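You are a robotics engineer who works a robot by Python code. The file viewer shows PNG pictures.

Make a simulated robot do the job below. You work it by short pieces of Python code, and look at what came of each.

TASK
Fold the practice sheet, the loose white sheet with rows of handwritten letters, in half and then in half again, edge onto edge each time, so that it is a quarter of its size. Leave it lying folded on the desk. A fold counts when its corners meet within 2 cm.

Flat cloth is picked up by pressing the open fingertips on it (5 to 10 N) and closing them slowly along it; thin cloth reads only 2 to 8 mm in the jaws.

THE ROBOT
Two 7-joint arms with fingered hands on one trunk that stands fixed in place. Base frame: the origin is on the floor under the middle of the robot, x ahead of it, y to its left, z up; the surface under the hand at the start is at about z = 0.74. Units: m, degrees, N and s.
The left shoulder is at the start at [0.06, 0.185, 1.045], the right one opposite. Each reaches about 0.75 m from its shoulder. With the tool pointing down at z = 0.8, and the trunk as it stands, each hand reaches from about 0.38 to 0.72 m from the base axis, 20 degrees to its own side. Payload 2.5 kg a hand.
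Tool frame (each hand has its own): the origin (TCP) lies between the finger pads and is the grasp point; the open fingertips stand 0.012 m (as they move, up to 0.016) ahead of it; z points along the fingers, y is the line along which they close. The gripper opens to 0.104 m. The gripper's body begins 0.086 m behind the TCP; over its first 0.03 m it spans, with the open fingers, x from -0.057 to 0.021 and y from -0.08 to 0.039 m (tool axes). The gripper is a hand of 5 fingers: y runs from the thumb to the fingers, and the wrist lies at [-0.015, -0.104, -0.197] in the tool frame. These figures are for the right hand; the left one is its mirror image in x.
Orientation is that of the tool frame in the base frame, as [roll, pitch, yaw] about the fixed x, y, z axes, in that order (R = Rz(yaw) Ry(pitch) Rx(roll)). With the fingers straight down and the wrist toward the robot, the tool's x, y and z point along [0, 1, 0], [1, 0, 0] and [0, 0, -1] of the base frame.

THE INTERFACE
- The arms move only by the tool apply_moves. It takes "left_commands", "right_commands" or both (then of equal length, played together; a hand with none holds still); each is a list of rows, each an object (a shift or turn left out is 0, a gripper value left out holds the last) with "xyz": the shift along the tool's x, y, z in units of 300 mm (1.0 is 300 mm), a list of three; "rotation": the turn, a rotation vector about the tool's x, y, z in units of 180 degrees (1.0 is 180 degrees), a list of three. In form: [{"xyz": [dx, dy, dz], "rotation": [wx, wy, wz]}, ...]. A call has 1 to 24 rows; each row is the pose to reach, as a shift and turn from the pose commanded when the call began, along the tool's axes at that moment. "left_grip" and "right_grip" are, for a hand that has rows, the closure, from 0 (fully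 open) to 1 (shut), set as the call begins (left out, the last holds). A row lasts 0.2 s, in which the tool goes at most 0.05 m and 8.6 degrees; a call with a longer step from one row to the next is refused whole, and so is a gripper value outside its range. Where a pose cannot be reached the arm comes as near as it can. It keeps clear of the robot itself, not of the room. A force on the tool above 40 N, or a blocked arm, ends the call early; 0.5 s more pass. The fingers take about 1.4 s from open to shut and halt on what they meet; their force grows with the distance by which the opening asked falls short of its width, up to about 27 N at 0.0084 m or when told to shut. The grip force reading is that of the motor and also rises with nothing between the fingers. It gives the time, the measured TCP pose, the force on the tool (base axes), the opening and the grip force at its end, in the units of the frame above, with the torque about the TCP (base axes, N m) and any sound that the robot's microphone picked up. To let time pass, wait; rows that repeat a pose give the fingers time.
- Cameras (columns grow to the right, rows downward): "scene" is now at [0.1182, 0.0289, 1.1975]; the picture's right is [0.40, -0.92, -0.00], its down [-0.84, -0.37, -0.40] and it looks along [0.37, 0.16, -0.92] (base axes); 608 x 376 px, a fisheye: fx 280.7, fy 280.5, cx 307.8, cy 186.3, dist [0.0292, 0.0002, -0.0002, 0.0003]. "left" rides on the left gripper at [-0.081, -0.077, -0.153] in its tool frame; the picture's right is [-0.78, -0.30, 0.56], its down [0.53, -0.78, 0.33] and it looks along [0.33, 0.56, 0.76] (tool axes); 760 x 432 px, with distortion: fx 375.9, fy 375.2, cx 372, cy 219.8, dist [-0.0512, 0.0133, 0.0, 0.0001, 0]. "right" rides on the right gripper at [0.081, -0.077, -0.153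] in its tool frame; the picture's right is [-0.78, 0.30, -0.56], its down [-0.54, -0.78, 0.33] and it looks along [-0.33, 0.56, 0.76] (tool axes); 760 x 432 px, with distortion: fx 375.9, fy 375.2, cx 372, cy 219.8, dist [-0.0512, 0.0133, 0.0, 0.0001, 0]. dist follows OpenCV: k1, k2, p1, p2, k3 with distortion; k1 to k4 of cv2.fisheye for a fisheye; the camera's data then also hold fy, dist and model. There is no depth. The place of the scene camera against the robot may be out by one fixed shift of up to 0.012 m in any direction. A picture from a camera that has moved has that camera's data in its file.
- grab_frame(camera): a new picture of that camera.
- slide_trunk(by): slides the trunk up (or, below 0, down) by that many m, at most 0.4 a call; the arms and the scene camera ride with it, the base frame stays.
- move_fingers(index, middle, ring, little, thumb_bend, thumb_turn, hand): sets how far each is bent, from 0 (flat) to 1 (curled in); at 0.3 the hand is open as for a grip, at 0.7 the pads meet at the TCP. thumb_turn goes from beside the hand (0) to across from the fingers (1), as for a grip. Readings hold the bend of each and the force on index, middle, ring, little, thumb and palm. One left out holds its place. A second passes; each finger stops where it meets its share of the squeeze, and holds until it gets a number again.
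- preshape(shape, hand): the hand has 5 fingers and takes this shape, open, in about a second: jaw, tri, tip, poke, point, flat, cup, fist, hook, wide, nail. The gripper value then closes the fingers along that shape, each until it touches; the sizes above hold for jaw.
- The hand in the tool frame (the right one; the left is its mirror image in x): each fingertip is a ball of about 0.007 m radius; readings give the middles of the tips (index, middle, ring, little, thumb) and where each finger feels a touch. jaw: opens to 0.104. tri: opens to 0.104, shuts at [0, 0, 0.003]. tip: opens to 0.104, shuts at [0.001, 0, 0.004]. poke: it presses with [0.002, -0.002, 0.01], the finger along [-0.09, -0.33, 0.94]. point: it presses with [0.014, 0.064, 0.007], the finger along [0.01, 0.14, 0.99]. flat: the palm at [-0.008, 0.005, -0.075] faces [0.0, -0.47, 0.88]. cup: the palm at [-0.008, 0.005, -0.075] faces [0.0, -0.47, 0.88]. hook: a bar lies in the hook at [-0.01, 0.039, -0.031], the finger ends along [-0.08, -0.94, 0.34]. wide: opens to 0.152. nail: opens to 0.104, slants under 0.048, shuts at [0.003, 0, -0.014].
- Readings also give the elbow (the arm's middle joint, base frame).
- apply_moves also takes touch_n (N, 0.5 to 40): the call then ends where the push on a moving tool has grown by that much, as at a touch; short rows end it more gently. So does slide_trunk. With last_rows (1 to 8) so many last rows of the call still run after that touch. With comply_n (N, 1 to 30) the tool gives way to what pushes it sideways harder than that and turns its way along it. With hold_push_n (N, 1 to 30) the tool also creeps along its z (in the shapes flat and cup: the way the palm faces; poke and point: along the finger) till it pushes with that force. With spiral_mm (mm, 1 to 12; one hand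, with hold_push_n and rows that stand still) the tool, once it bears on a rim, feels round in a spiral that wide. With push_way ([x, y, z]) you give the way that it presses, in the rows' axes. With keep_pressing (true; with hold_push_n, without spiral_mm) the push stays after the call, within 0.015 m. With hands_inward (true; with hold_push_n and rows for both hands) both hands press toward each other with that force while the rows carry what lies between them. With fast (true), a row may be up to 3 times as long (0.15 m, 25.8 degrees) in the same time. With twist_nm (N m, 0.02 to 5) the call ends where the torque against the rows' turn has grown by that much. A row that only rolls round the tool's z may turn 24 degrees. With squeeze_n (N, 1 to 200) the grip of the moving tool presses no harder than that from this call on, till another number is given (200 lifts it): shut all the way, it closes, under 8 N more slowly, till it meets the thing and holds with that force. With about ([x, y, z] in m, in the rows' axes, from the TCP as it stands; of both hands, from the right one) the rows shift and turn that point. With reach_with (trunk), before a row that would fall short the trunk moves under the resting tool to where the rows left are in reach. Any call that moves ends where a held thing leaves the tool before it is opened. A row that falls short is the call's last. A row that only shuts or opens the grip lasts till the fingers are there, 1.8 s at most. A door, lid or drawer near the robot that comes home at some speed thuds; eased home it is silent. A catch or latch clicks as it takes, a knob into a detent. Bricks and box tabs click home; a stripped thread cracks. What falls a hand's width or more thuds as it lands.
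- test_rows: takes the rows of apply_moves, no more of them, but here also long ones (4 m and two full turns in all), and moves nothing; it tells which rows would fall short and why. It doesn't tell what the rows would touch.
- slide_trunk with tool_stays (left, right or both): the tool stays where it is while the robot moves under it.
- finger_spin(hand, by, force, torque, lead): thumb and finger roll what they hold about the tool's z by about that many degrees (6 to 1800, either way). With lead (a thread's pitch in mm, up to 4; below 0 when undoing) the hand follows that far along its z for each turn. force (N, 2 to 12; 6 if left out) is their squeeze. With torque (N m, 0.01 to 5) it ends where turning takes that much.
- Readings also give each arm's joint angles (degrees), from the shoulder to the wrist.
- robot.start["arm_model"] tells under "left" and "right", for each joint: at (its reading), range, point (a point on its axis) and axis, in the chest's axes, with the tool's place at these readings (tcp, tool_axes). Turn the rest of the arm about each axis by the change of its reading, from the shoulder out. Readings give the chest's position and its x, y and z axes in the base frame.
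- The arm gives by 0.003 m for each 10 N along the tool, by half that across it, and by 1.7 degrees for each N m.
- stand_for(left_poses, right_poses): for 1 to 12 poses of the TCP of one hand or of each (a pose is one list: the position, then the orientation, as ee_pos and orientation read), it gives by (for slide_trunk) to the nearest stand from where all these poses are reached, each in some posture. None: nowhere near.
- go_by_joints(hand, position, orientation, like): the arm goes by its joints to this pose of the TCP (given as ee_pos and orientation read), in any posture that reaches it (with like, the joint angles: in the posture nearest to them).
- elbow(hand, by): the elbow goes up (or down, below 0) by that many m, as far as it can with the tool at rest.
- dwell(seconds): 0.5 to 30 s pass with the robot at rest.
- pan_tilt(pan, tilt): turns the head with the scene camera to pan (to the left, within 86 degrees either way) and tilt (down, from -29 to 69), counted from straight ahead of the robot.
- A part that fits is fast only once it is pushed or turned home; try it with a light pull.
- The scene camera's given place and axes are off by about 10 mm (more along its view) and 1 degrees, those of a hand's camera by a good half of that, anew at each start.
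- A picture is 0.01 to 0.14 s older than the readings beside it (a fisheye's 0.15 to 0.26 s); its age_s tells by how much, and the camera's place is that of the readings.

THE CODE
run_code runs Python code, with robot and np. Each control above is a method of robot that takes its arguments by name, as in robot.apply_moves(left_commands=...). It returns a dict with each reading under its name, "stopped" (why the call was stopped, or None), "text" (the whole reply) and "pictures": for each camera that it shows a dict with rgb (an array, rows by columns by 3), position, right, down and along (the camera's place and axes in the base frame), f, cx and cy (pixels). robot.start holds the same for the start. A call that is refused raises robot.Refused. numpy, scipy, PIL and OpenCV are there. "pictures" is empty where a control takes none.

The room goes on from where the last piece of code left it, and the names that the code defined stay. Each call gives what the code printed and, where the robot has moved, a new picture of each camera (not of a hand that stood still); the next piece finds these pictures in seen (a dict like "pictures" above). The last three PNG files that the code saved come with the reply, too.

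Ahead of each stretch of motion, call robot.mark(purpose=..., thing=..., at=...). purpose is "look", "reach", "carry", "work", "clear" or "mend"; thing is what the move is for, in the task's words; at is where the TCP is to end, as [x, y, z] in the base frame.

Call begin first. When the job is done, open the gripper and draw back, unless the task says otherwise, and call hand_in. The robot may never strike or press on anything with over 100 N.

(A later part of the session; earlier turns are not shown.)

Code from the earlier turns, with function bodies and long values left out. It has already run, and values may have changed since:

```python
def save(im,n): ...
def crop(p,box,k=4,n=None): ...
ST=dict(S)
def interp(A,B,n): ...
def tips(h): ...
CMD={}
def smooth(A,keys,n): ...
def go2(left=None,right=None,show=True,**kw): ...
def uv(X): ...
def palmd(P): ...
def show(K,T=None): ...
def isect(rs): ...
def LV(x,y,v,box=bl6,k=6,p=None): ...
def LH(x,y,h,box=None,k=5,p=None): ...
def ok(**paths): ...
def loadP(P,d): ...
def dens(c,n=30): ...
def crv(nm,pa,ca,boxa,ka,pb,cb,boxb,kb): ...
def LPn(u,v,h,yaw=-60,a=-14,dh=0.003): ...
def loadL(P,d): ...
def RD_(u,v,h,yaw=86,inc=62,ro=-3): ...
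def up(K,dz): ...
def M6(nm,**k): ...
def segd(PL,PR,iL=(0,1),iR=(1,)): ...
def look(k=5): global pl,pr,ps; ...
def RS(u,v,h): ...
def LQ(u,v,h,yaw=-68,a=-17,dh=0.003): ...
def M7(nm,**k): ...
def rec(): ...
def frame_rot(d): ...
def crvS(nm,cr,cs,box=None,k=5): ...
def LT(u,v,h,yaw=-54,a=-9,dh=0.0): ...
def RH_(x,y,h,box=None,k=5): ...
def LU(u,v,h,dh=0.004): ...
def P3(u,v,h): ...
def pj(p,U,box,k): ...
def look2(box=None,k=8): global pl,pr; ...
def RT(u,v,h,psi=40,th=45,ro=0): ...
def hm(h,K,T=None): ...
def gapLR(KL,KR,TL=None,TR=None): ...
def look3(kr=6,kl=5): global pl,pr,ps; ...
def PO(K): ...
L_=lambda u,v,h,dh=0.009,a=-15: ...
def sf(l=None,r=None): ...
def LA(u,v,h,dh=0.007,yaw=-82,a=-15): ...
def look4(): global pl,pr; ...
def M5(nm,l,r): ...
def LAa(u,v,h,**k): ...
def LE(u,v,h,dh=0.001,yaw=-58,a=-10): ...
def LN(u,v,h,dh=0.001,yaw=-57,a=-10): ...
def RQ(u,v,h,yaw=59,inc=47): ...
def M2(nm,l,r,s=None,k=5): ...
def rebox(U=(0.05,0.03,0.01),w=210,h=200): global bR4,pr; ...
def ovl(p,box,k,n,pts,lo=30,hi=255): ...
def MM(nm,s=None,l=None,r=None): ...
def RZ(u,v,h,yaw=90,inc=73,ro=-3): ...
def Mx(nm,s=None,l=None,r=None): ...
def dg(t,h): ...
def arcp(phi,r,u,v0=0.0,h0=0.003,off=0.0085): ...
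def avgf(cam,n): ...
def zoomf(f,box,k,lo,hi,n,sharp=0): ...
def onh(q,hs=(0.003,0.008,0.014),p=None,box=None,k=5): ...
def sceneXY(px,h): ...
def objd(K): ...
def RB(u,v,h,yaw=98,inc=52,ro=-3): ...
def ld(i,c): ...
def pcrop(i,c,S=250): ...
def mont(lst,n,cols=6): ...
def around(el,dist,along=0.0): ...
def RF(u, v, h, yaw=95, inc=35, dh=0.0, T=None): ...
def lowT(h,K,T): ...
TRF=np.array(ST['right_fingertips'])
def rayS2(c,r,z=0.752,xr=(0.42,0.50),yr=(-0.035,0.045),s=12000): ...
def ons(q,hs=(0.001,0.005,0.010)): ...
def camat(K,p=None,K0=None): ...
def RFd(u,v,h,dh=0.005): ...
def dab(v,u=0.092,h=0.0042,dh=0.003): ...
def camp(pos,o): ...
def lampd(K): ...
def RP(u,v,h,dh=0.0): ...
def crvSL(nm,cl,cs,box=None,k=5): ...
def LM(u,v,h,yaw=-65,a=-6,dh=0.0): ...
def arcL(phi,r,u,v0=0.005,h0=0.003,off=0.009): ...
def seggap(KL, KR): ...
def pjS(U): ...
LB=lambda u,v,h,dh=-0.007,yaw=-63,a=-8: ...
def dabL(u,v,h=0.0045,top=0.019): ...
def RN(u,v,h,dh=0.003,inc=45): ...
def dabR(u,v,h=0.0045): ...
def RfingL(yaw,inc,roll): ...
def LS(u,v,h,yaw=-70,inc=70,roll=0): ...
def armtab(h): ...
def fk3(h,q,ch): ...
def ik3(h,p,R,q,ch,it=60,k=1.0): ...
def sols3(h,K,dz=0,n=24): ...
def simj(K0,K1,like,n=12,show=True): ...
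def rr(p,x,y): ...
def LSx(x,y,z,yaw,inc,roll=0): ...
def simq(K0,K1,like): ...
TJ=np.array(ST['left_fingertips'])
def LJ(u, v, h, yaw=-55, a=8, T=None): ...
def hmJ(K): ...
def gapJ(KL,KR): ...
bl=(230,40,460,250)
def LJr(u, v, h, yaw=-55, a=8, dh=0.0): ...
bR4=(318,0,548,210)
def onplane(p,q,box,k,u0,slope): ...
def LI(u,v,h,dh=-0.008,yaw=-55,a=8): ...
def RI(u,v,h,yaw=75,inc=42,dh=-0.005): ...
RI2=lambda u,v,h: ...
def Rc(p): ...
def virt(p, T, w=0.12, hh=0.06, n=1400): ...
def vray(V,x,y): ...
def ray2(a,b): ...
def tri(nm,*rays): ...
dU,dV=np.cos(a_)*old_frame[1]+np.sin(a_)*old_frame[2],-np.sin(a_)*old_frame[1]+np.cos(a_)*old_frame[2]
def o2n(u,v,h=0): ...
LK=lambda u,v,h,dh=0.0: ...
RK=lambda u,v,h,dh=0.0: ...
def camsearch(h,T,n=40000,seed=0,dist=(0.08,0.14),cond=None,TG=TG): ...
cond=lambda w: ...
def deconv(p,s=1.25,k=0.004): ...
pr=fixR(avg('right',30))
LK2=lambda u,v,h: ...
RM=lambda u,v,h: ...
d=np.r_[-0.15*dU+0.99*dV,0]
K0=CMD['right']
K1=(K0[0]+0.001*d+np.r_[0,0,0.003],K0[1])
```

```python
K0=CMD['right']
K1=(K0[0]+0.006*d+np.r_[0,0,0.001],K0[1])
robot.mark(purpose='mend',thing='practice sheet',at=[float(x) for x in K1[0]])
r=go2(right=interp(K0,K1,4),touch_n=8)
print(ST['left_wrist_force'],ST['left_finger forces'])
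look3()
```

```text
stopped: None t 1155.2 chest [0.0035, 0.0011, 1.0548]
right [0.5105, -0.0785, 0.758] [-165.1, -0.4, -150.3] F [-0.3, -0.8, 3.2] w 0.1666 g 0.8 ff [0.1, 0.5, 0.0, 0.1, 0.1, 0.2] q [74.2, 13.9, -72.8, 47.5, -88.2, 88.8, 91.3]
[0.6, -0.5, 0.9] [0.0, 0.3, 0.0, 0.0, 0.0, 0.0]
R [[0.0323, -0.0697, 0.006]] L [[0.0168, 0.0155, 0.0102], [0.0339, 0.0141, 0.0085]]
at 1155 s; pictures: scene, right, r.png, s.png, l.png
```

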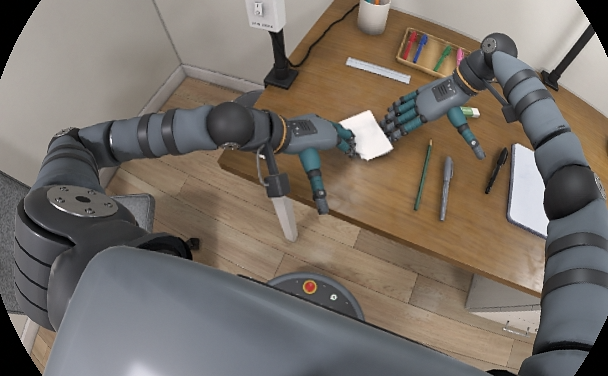

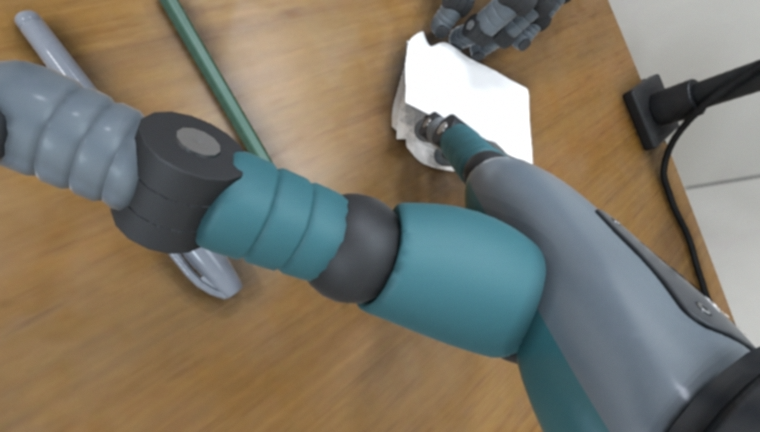

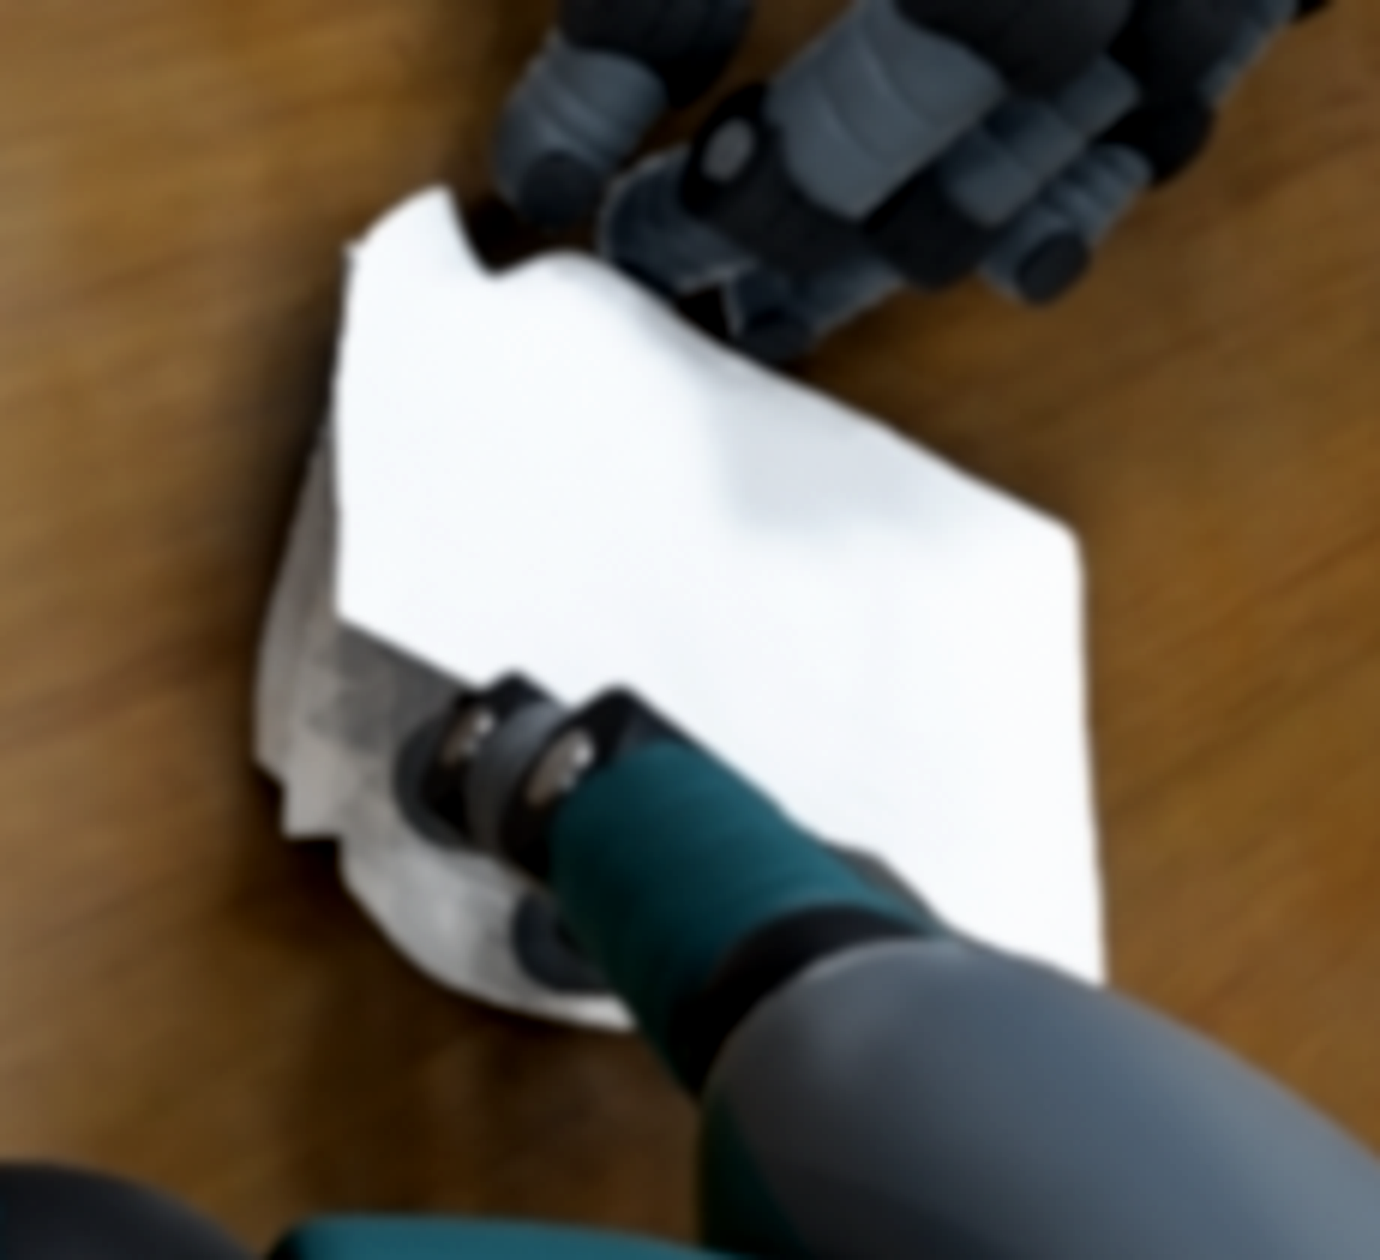

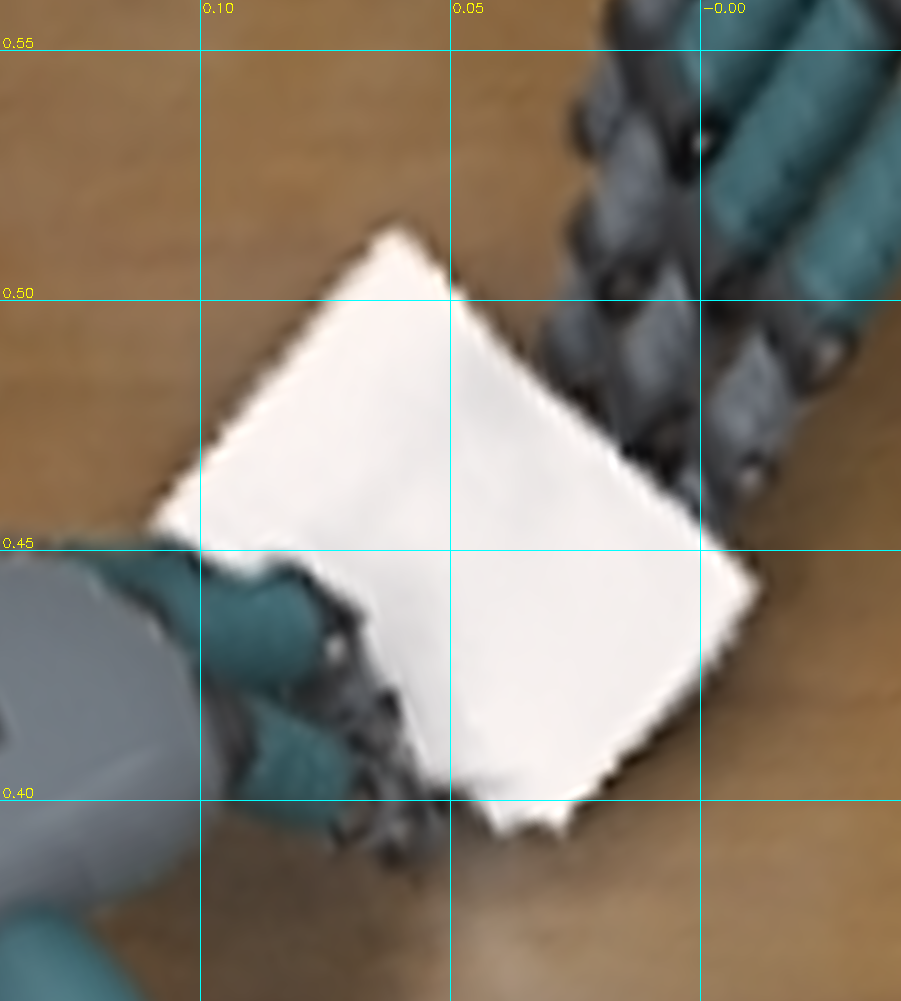

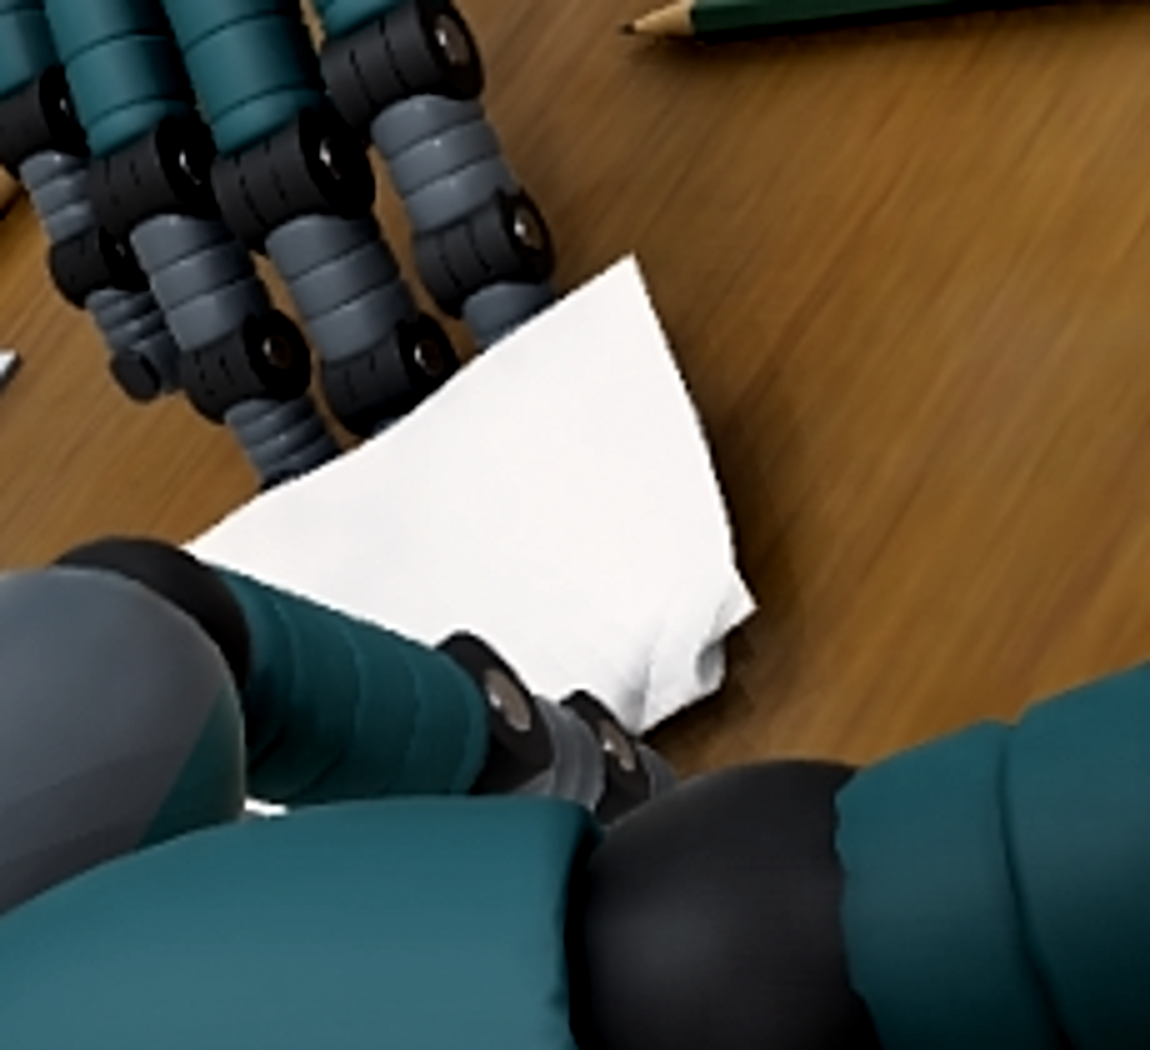

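```python
K0=CMD['right']
K1=(K0[0]+0.006*d,K0[1])
robot.mark(purpose='mend',thing='practice sheet',at=[float(x) for x in K1[0]])
r=go2(right=interp(K0,K1,4),touch_n=8)
print(ST['left_wrist_force'],ST['left_finger forces'])
look3()
```

```text
stopped: None t 1156.5 chest [0.0034, 0.0011, 1.0548]
right [0.5041, -0.0758, 0.7588] [-165.1, -0.4, -150.4] F [0.2, -0.8, 2.8] w 0.1666 g 0.1 ff [0.0, 0.6, 0.0, 0.1, 0.1, 0.1] q [73.7, 15.0, -72.9, 50.7, -88.2, 88.5, 93.4]
[0.0, -0.5, 0.5] [0.0, 0.4, 0.0, 0.0, 0.1, 0.0]
R [[0.0315, -0.0647, 0.0075]] L [[0.0169, 0.0156, 0.0102], [0.0329, 0.0153, 0.0076]]
at 1156 s; pictures: scene, right, r.png, s.png, l.png
```

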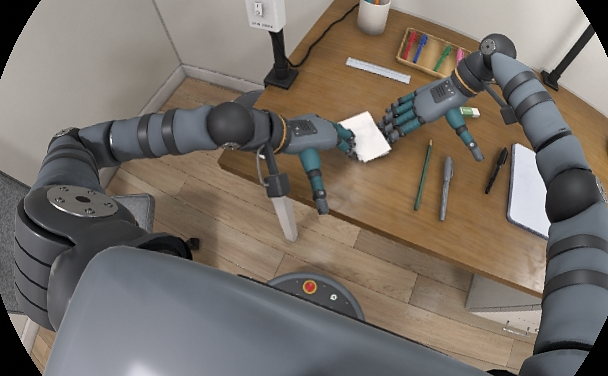

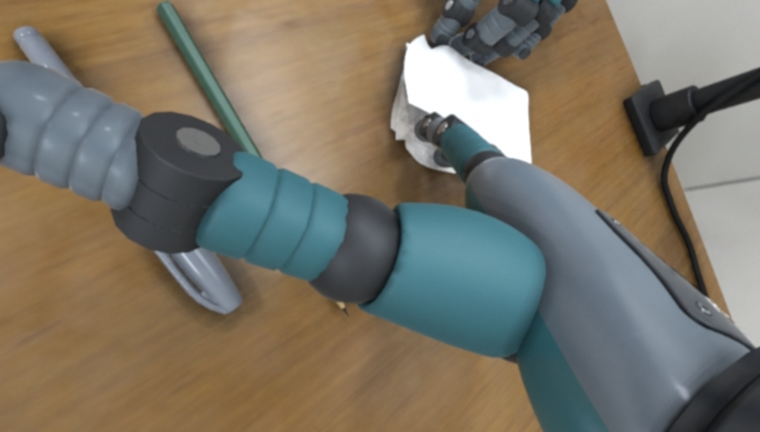

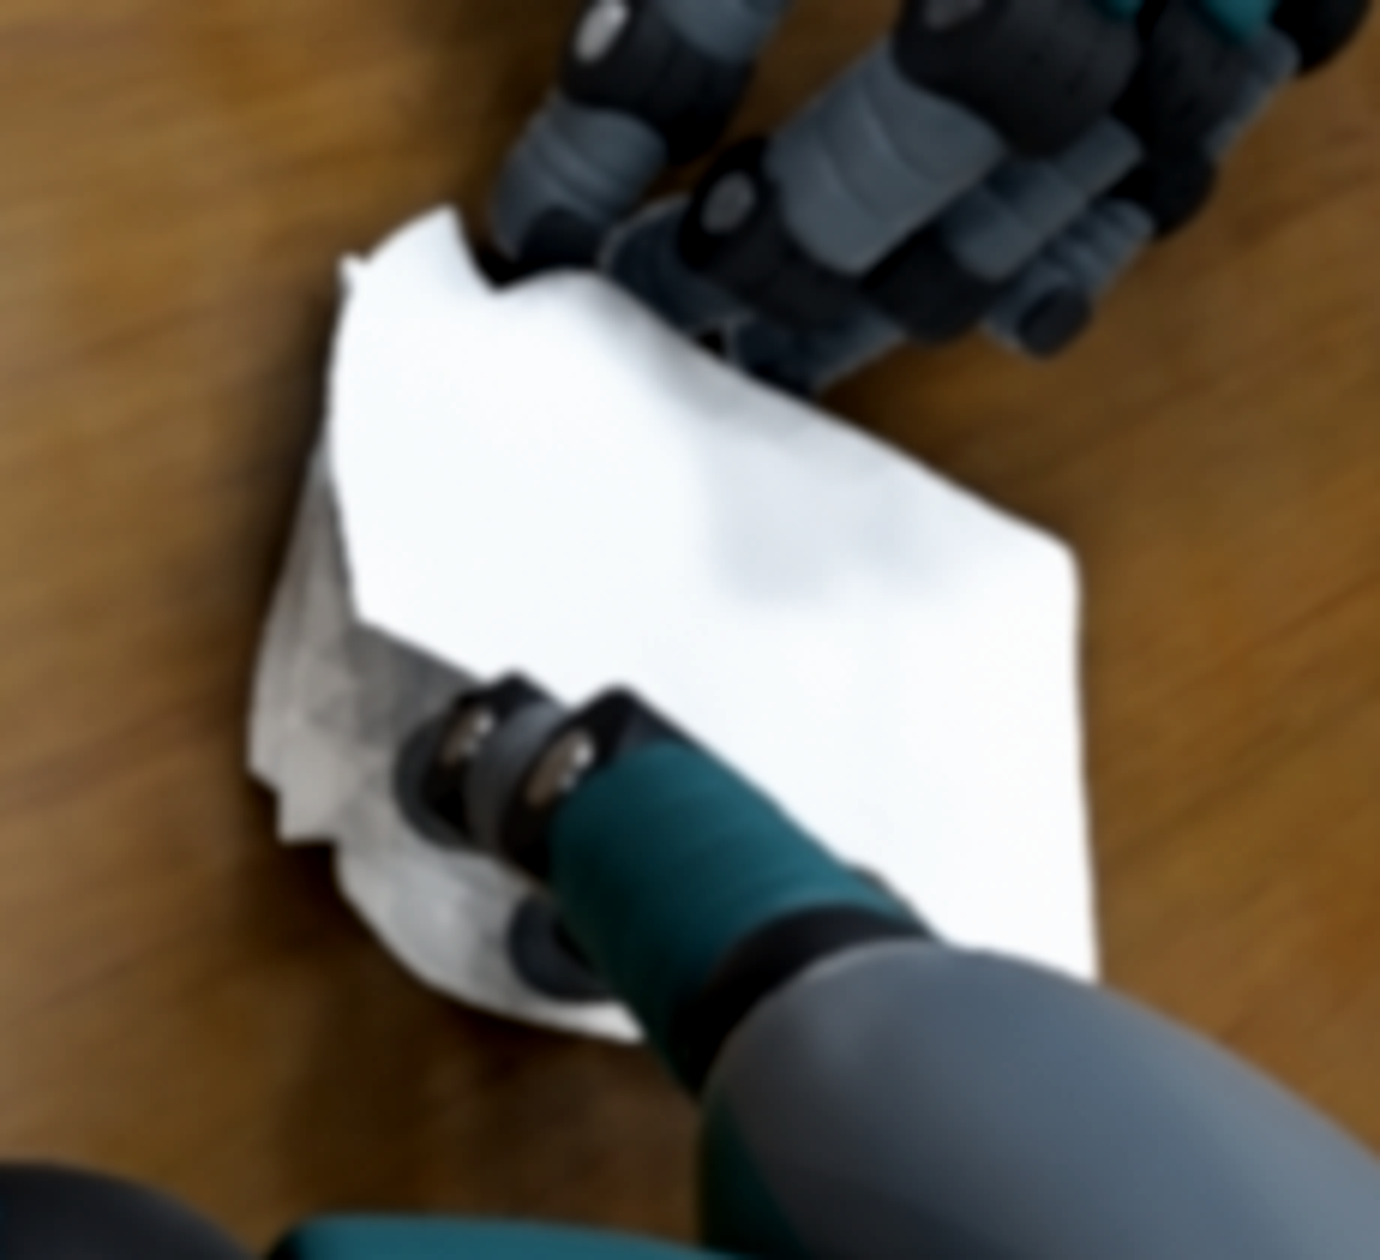

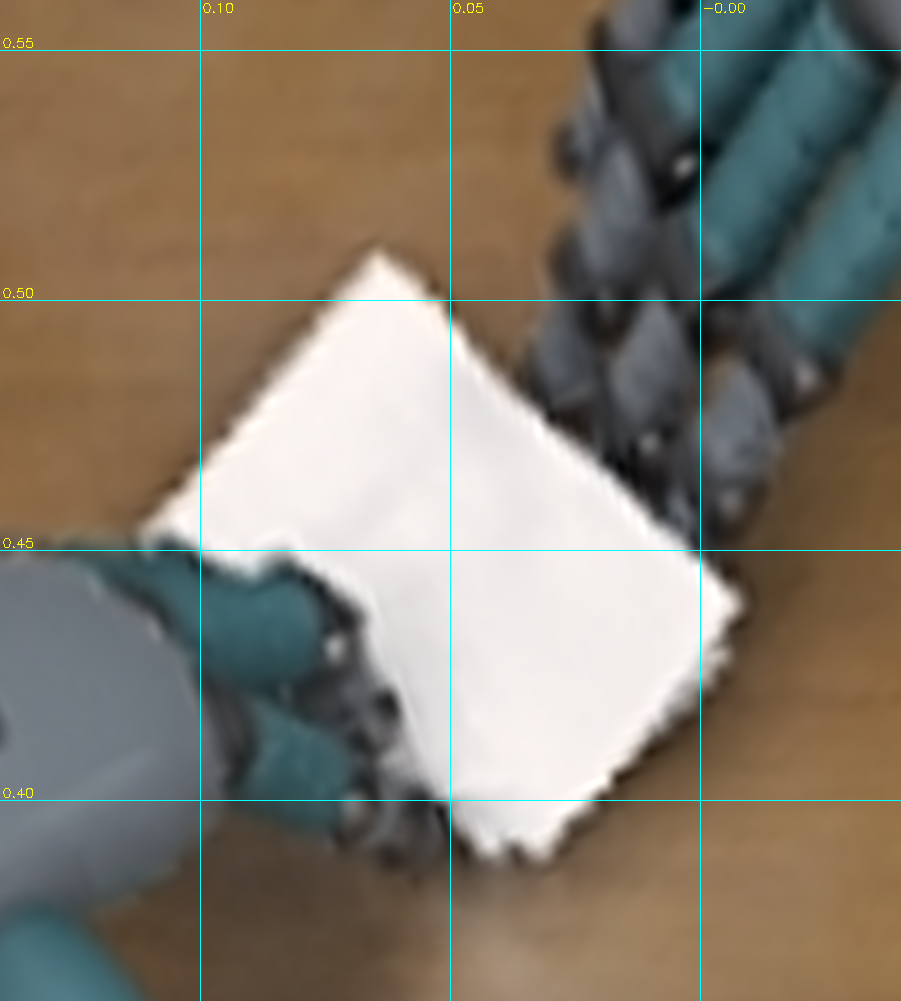

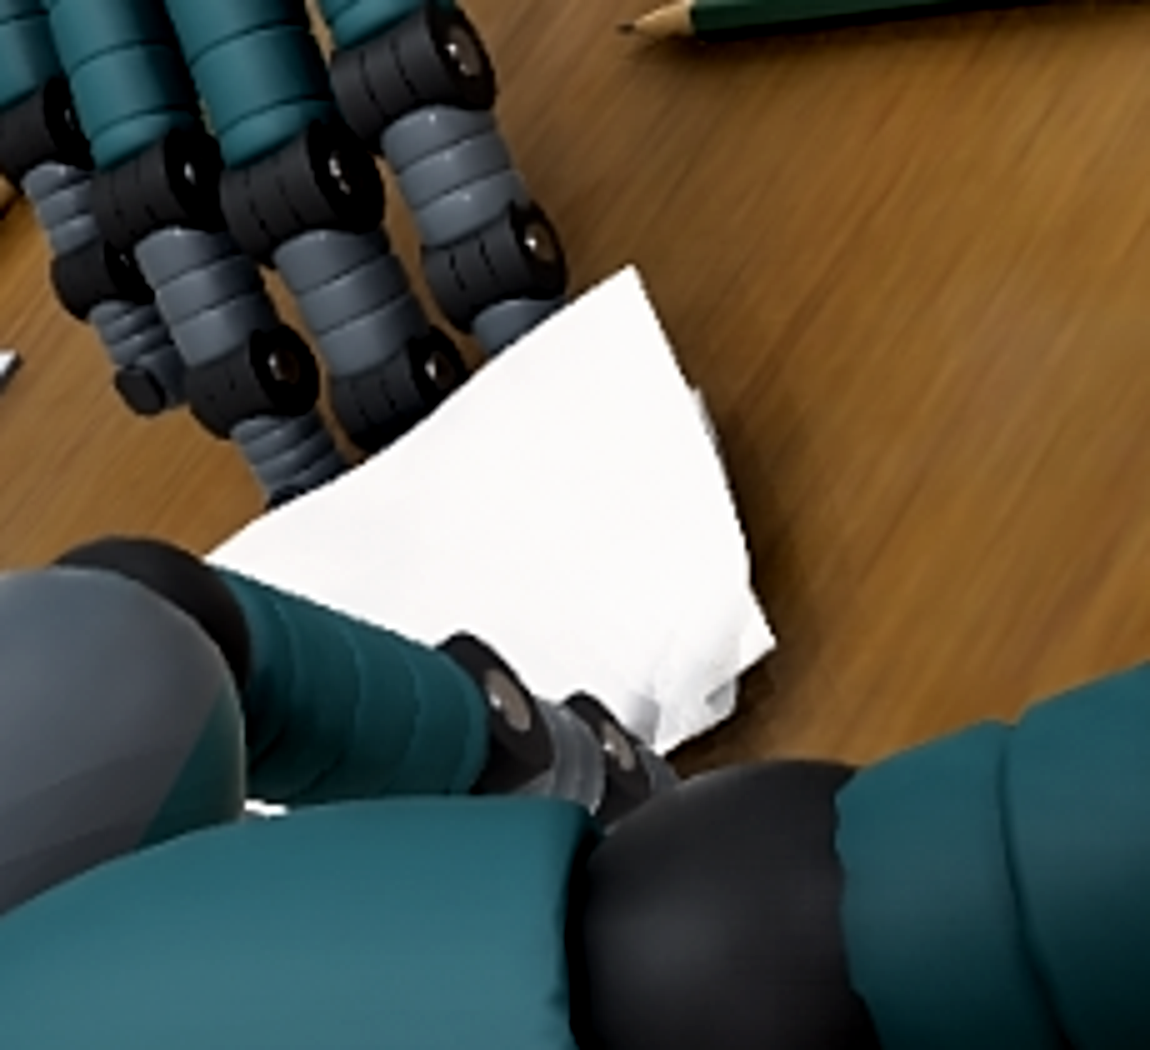

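```python
k=5/6
for nm,q in dict(LL=(249,768),UR=(280,840),ULa=(335,850),ULb=(345,895),ULc=(420,980),ULd=(520,1020),ULe=(640,1042),LR=(357,622),inner=(342,258),outer=(450,207),notch=(497,292),sp1=(580,272),sp2=(810,402),spfar=(1075,548)).items():
    print(nm,onh((q[0]*k,q[1]*k),hs=(0.002,0.006,0.012,0.026)))
print(uv(tips('left')).round(4),uv(tips('right')).round(4))
bz=(385,105,465,185)
im=crop(pr,bz,14).astype(float); save(np.clip((im-60)/(255-60)*255,0,255).astype(np.uint8),'z.png')
```

```text
LL [[-7, -55, 2], [-9, -57, 6], [-12, -61, 12], [-20, -69, 26]]
UR [[-2, -61, 2], [-5, -64, 6], [-8, -67, 12], [-16, -74, 26]]
ULa [[4, -60, 2], [2, -63, 6], [-2, -66, 12], [-10, -73, 26]]
ULb [[6, -65, 2], [4, -67, 6], [0, -70, 12], [-8, -77, 26]]
ULc [[16, -71, 2], [13, -73, 6], [9, -76, 12], [0, -83, 26]]
ULd [[29, -72, 2], [26, -74, 6], [22, -77, 12], [11, -83, 26]]
ULe [[45, -70, 2], [42, -72, 6], [37, -75, 12], [25, -81, 26]]
LR [[4, -35, 2], [1, -37, 6], [-2, -41, 12], [-10, -51, 26]]
inner [[-3, 7, 2], [-5, 3, 6], [-8, -3, 12], [-16, -15, 26]]
outer [[10, 19, 2], [7, 15, 6], [4, 10, 12], [-5, -4, 26]]
notch [[17, 12, 2], [14, 8, 6], [11, 2, 12], [1, -11, 26]]
sp1 [[28, 20, 2], [25, 16, 6], [21, 10, 12], [11, -4, 26]]
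sp2 [[64, 18, 2], [60, 14, 6], [55, 9, 12], [42, -5, 26]]
spfar [[110, 17, 2], [106, 13, 6], [99, 8, 12], [82, -6, 26]]
[[ 0.0169  0.0156  0.0102]
 [ 0.0329  0.0153  0.0076]
 [ 0.0493  0.0132  0.0095]
 [ 0.0709  0.0202  0.0259]
 [-0.077   0.1309  0.091 ]] [[ 0.0075 -0.0581  0.0181]
 [ 0.0315 -0.0647  0.0075]
 [ 0.0498 -0.0737  0.0162]
 [ 0.0631 -0.0962  0.0352]
 [-0.1227 -0.1362  0.1165]]
at 1156 s; pictures: z.png
```

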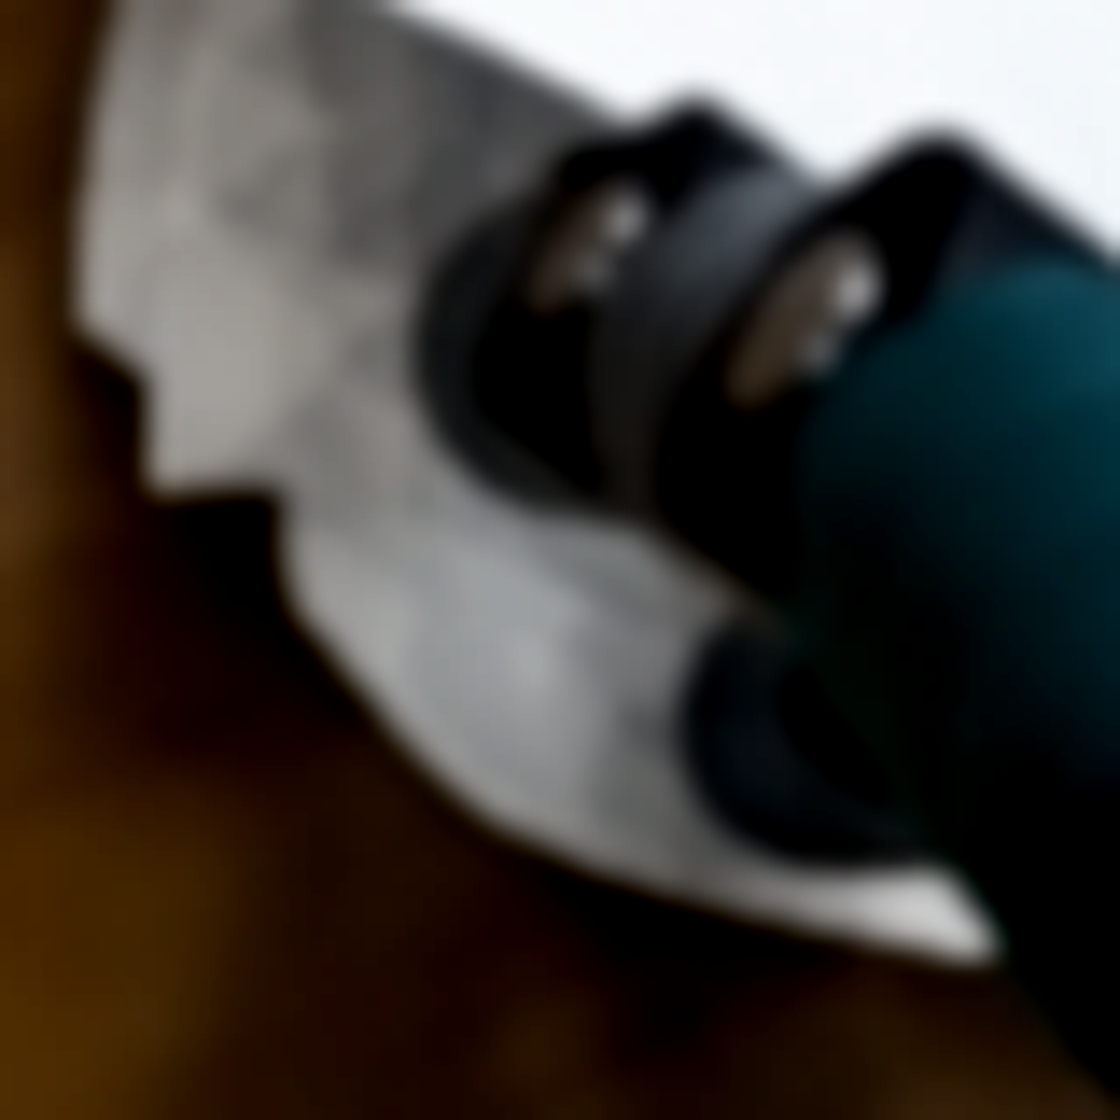

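```python
print('cur cmd'); show(CMD['left'],TJ)
print(pj(pr,(0.0169,0.0156,0.0102),bR4,6),pj(pr,(0.0329,0.0153,0.0076),bR4,6),pj(pr,(0.0315,-0.0647,0.0075),bR4,6))
for dh in (0,-0.006,-0.009):
    K=LJr(0.029,0.0185,0.004,-39,8,dh); show(K,TJ); print(np.min(palmd(K)),lampd(K))
```

```text
cur cmd
[[0.0159, 0.0184, 0.0086], [0.033, 0.0142, 0.0073], [0.0492, 0.0143, 0.0088], [0.0715, 0.0212, 0.0254], [-0.0773, 0.1302, 0.0912]]
[544. 221.] [642. 295.] [578. 950.]
[[0.0119, 0.0228, 0.0054], [0.029, 0.0185, 0.004], [0.0452, 0.0185, 0.0054], [0.0676, 0.0252, 0.022], [-0.0803, 0.1345, 0.0892]]
0.052 0.144
[[0.0119, 0.0228, 0.0023], [0.029, 0.0185, 0.004], [0.0447, 0.0185, 0.0083], [0.0637, 0.0251, 0.0286], [-0.0939, 0.1344, 0.0683]]
0.065 0.158
[[0.0122, 0.0228, 0.0007], [0.029, 0.0185, 0.004], [0.0442, 0.0185, 0.0097], [0.0613, 0.0251, 0.0318], [-0.0993, 0.1343, 0.0567]]
0.071 0.165
at 1156 s; pictures: none, as the robot has not moved
```

```python
Ka=LJr(0.0305,0.0165,0.011,-39,8,-0.001); Kb=LJr(0.026,0.0165,0.010,-39,8,-0.003); Kc=LJr(0.026,0.0165,0.0035,-39,8,-0.003)
P=smooth(CMD['left'],[Ka,Kb,Kc],8); ok(left=P)
robot.mark(purpose='mend',thing='practice sheet',at=[float(x) for x in Kc[0]])
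r=go2(left=P,touch_n=9)
look3()
```

```text
stopped: stopped in row 3 (left hand): the held thing left the tool; the commanded pose is now the measured one t 1157.4 chest [0.0036, 0.0012, 1.0547]
left [0.3525, 0.0987, 0.7456] [172.1, 5.4, 50.9] F [-0.7, 0.3, 0.8] w 0.155 g 0.1 ff [0.0, 0.1, 0.0, 0.0, 0.1, 0.0] q [25.6, 63.5, -53.2, 133.3, 39.9, -46.8, 30.3]
stopped: None t 1159.3 chest [0.0027, 0.0014, 1.0549]
left [0.3467, 0.094, 0.7421] [171.5, 1.3, 50.9] F [-1.7, 0.6, 5.9] w 0.155 g 3.1 ff [0.1, 5.9, 0.0, 0.0, 0.1, 0.0] q [23.4, 61.2, -53.8, 135.9, 30.8, -50.8, 33.2]
R [[0.0293, -0.0634, 0.0083]] L [[0.0094, 0.0172, 0.0079], [0.0255, 0.0161, 0.0071]]
at 1159 s; pictures: scene, left, r.png, s.png, l.png
```

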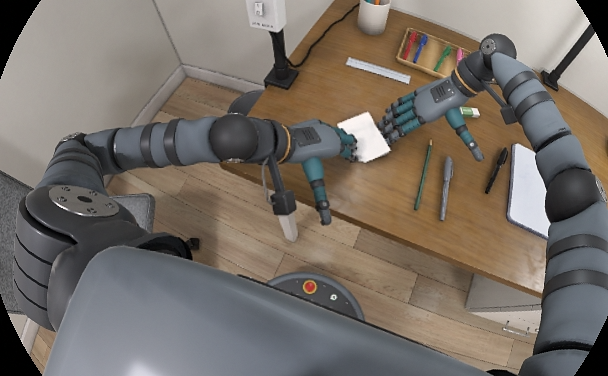

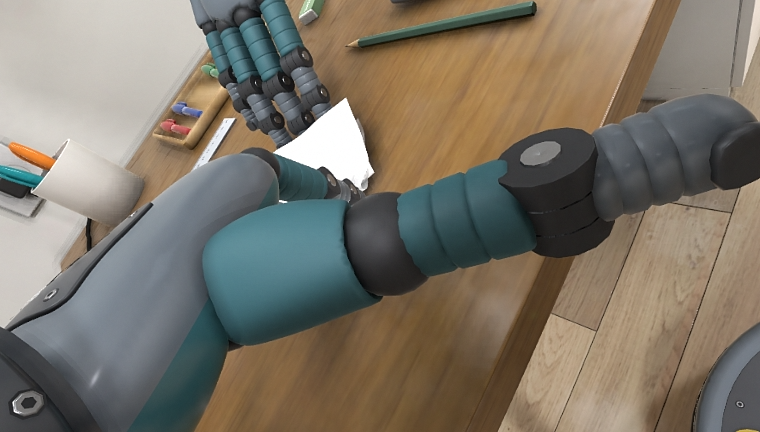

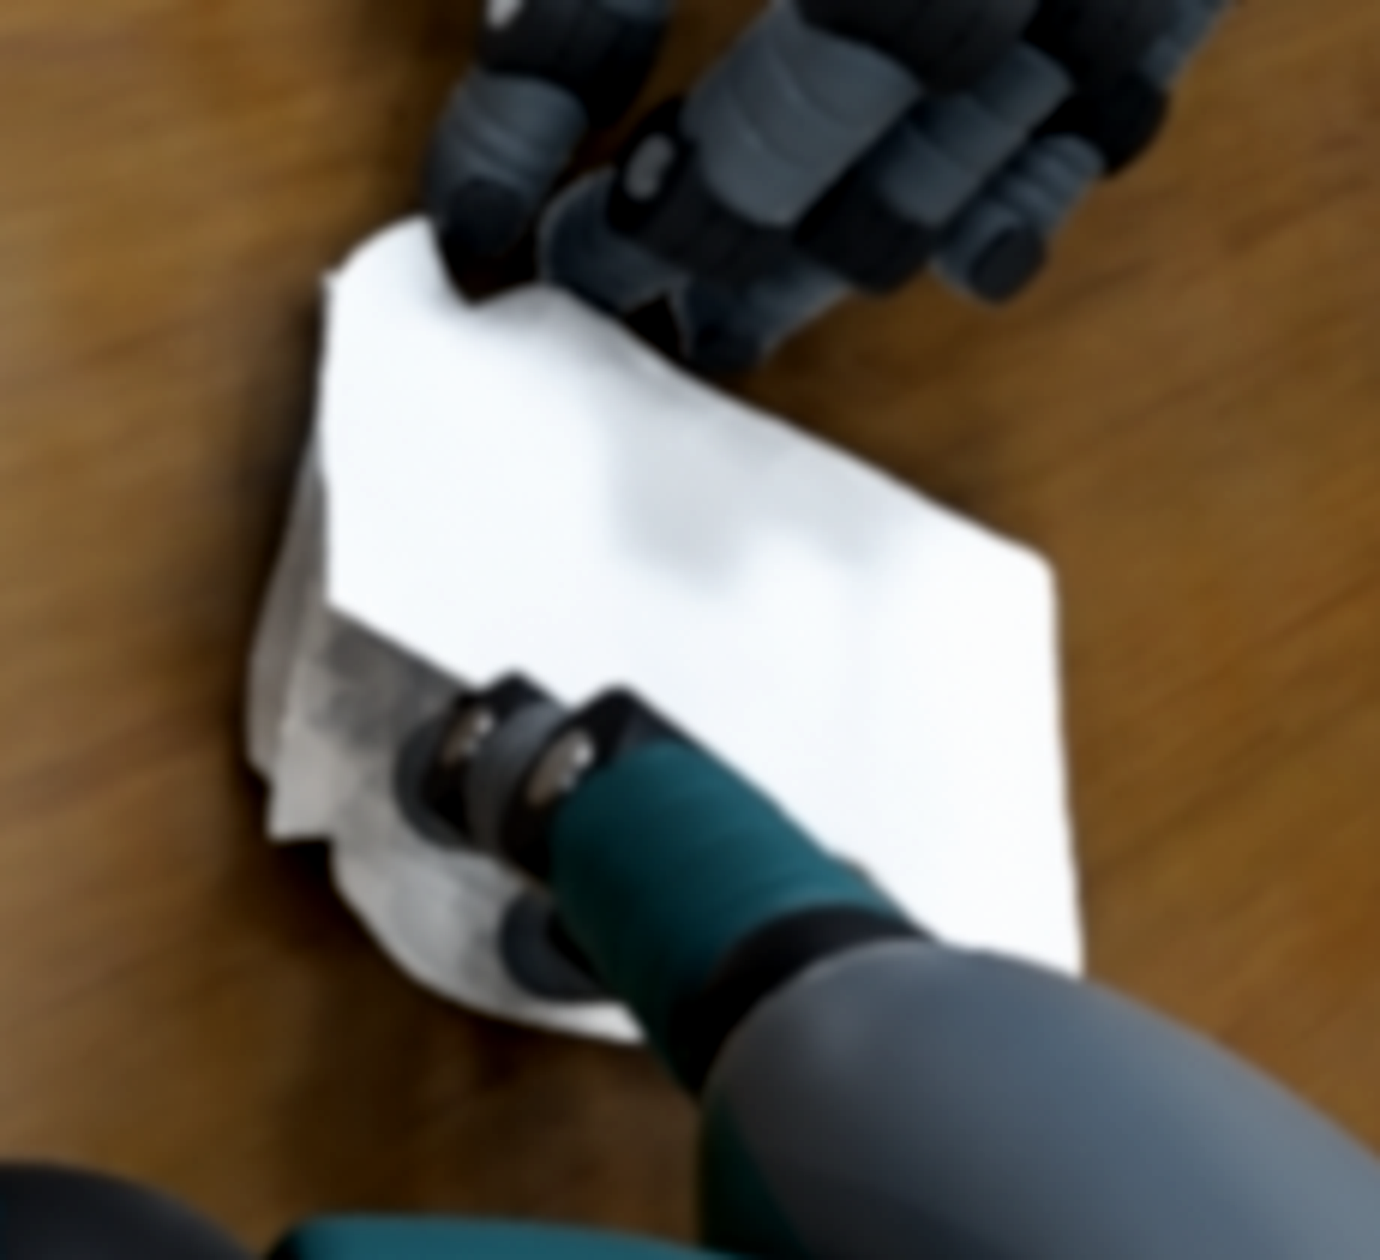

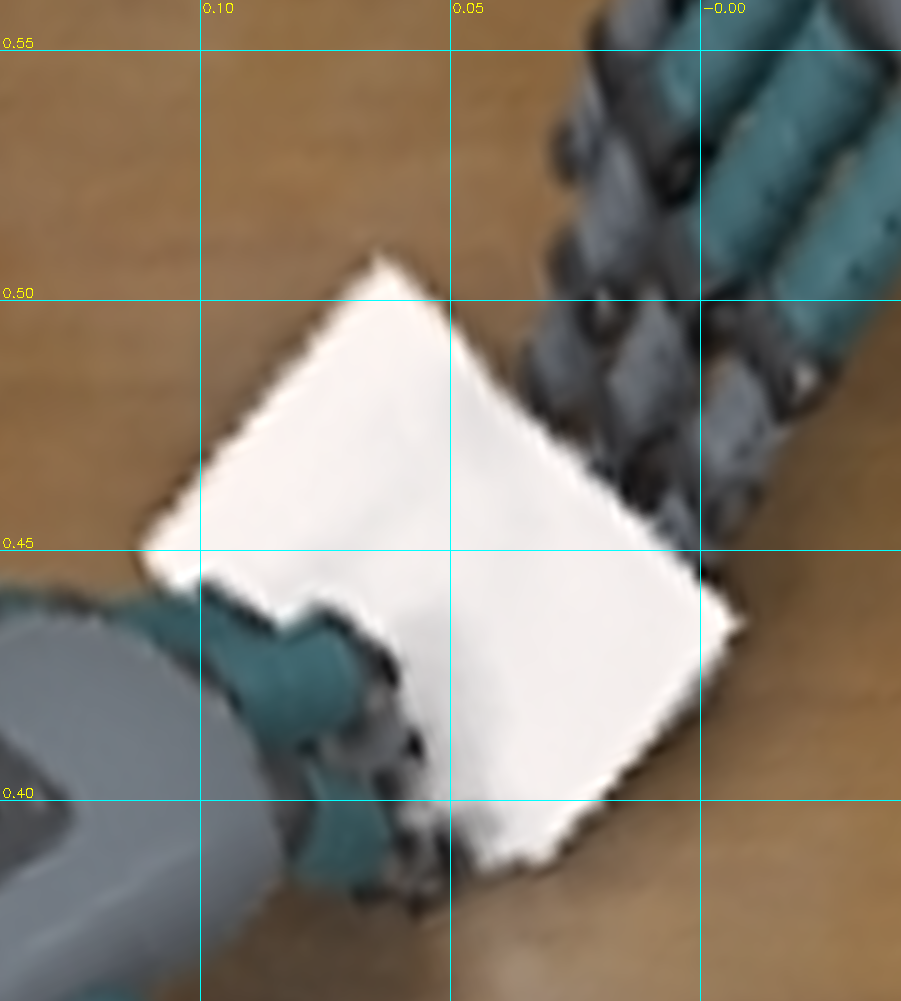

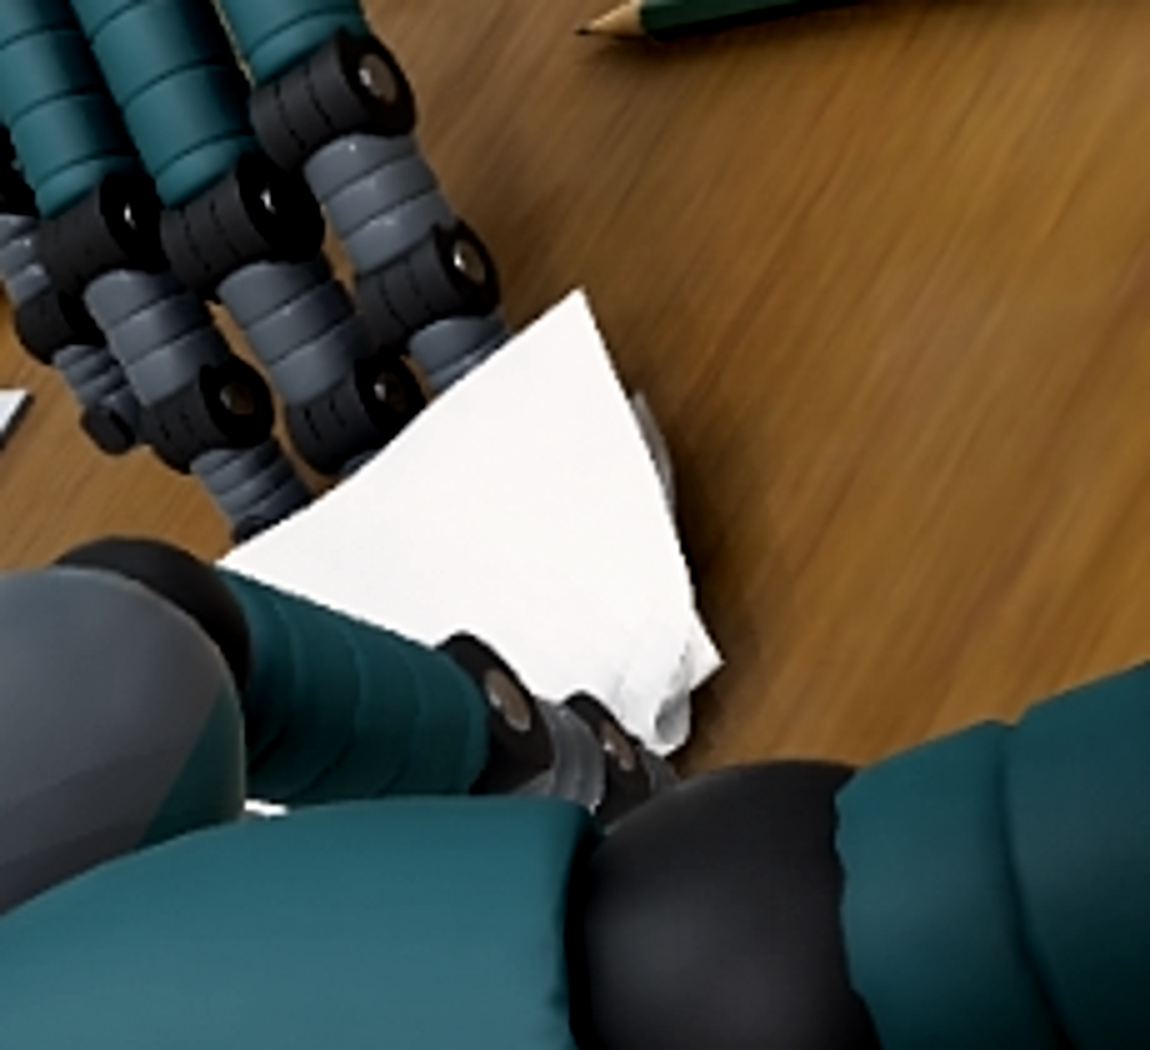

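```python
K0=CMD['right']; d=np.r_[-0.1*dU+0.995*dV,0]
K1=(K0[0]+0.007*d,K0[1])
robot.mark(purpose='mend',thing='practice sheet',at=[float(x) for x in K1[0]])
r=go2(right=interp(K0,K1,4),touch_n=8)
print(ST['left_wrist_force'],ST['left_finger forces'])
look3()
```

```text
stopped: None t 1160.6 chest [0.0029, 0.001, 1.0548]
right [0.4985, -0.0724, 0.7591] [-165.3, -0.5, -150.6] F [1.9, -1.1, 1.8] w 0.1666 g 0.1 ff [0.1, 0.0, 0.0, 0.0, 0.0, 0.0] q [73.2, 16.1, -72.7, 53.8, -88.1, 88.2, 95.6]
[-1.7, 1.7, 3.8] [0.0, 3.6, 0.0, 0.1, 0.1, 0.0]
R [[0.0298, -0.0602, 0.0061]] L [[0.0091, 0.0182, 0.0062], [0.0255, 0.0159, 0.0068]]
at 1161 s; pictures: scene, right, r.png, s.png, l.png
```

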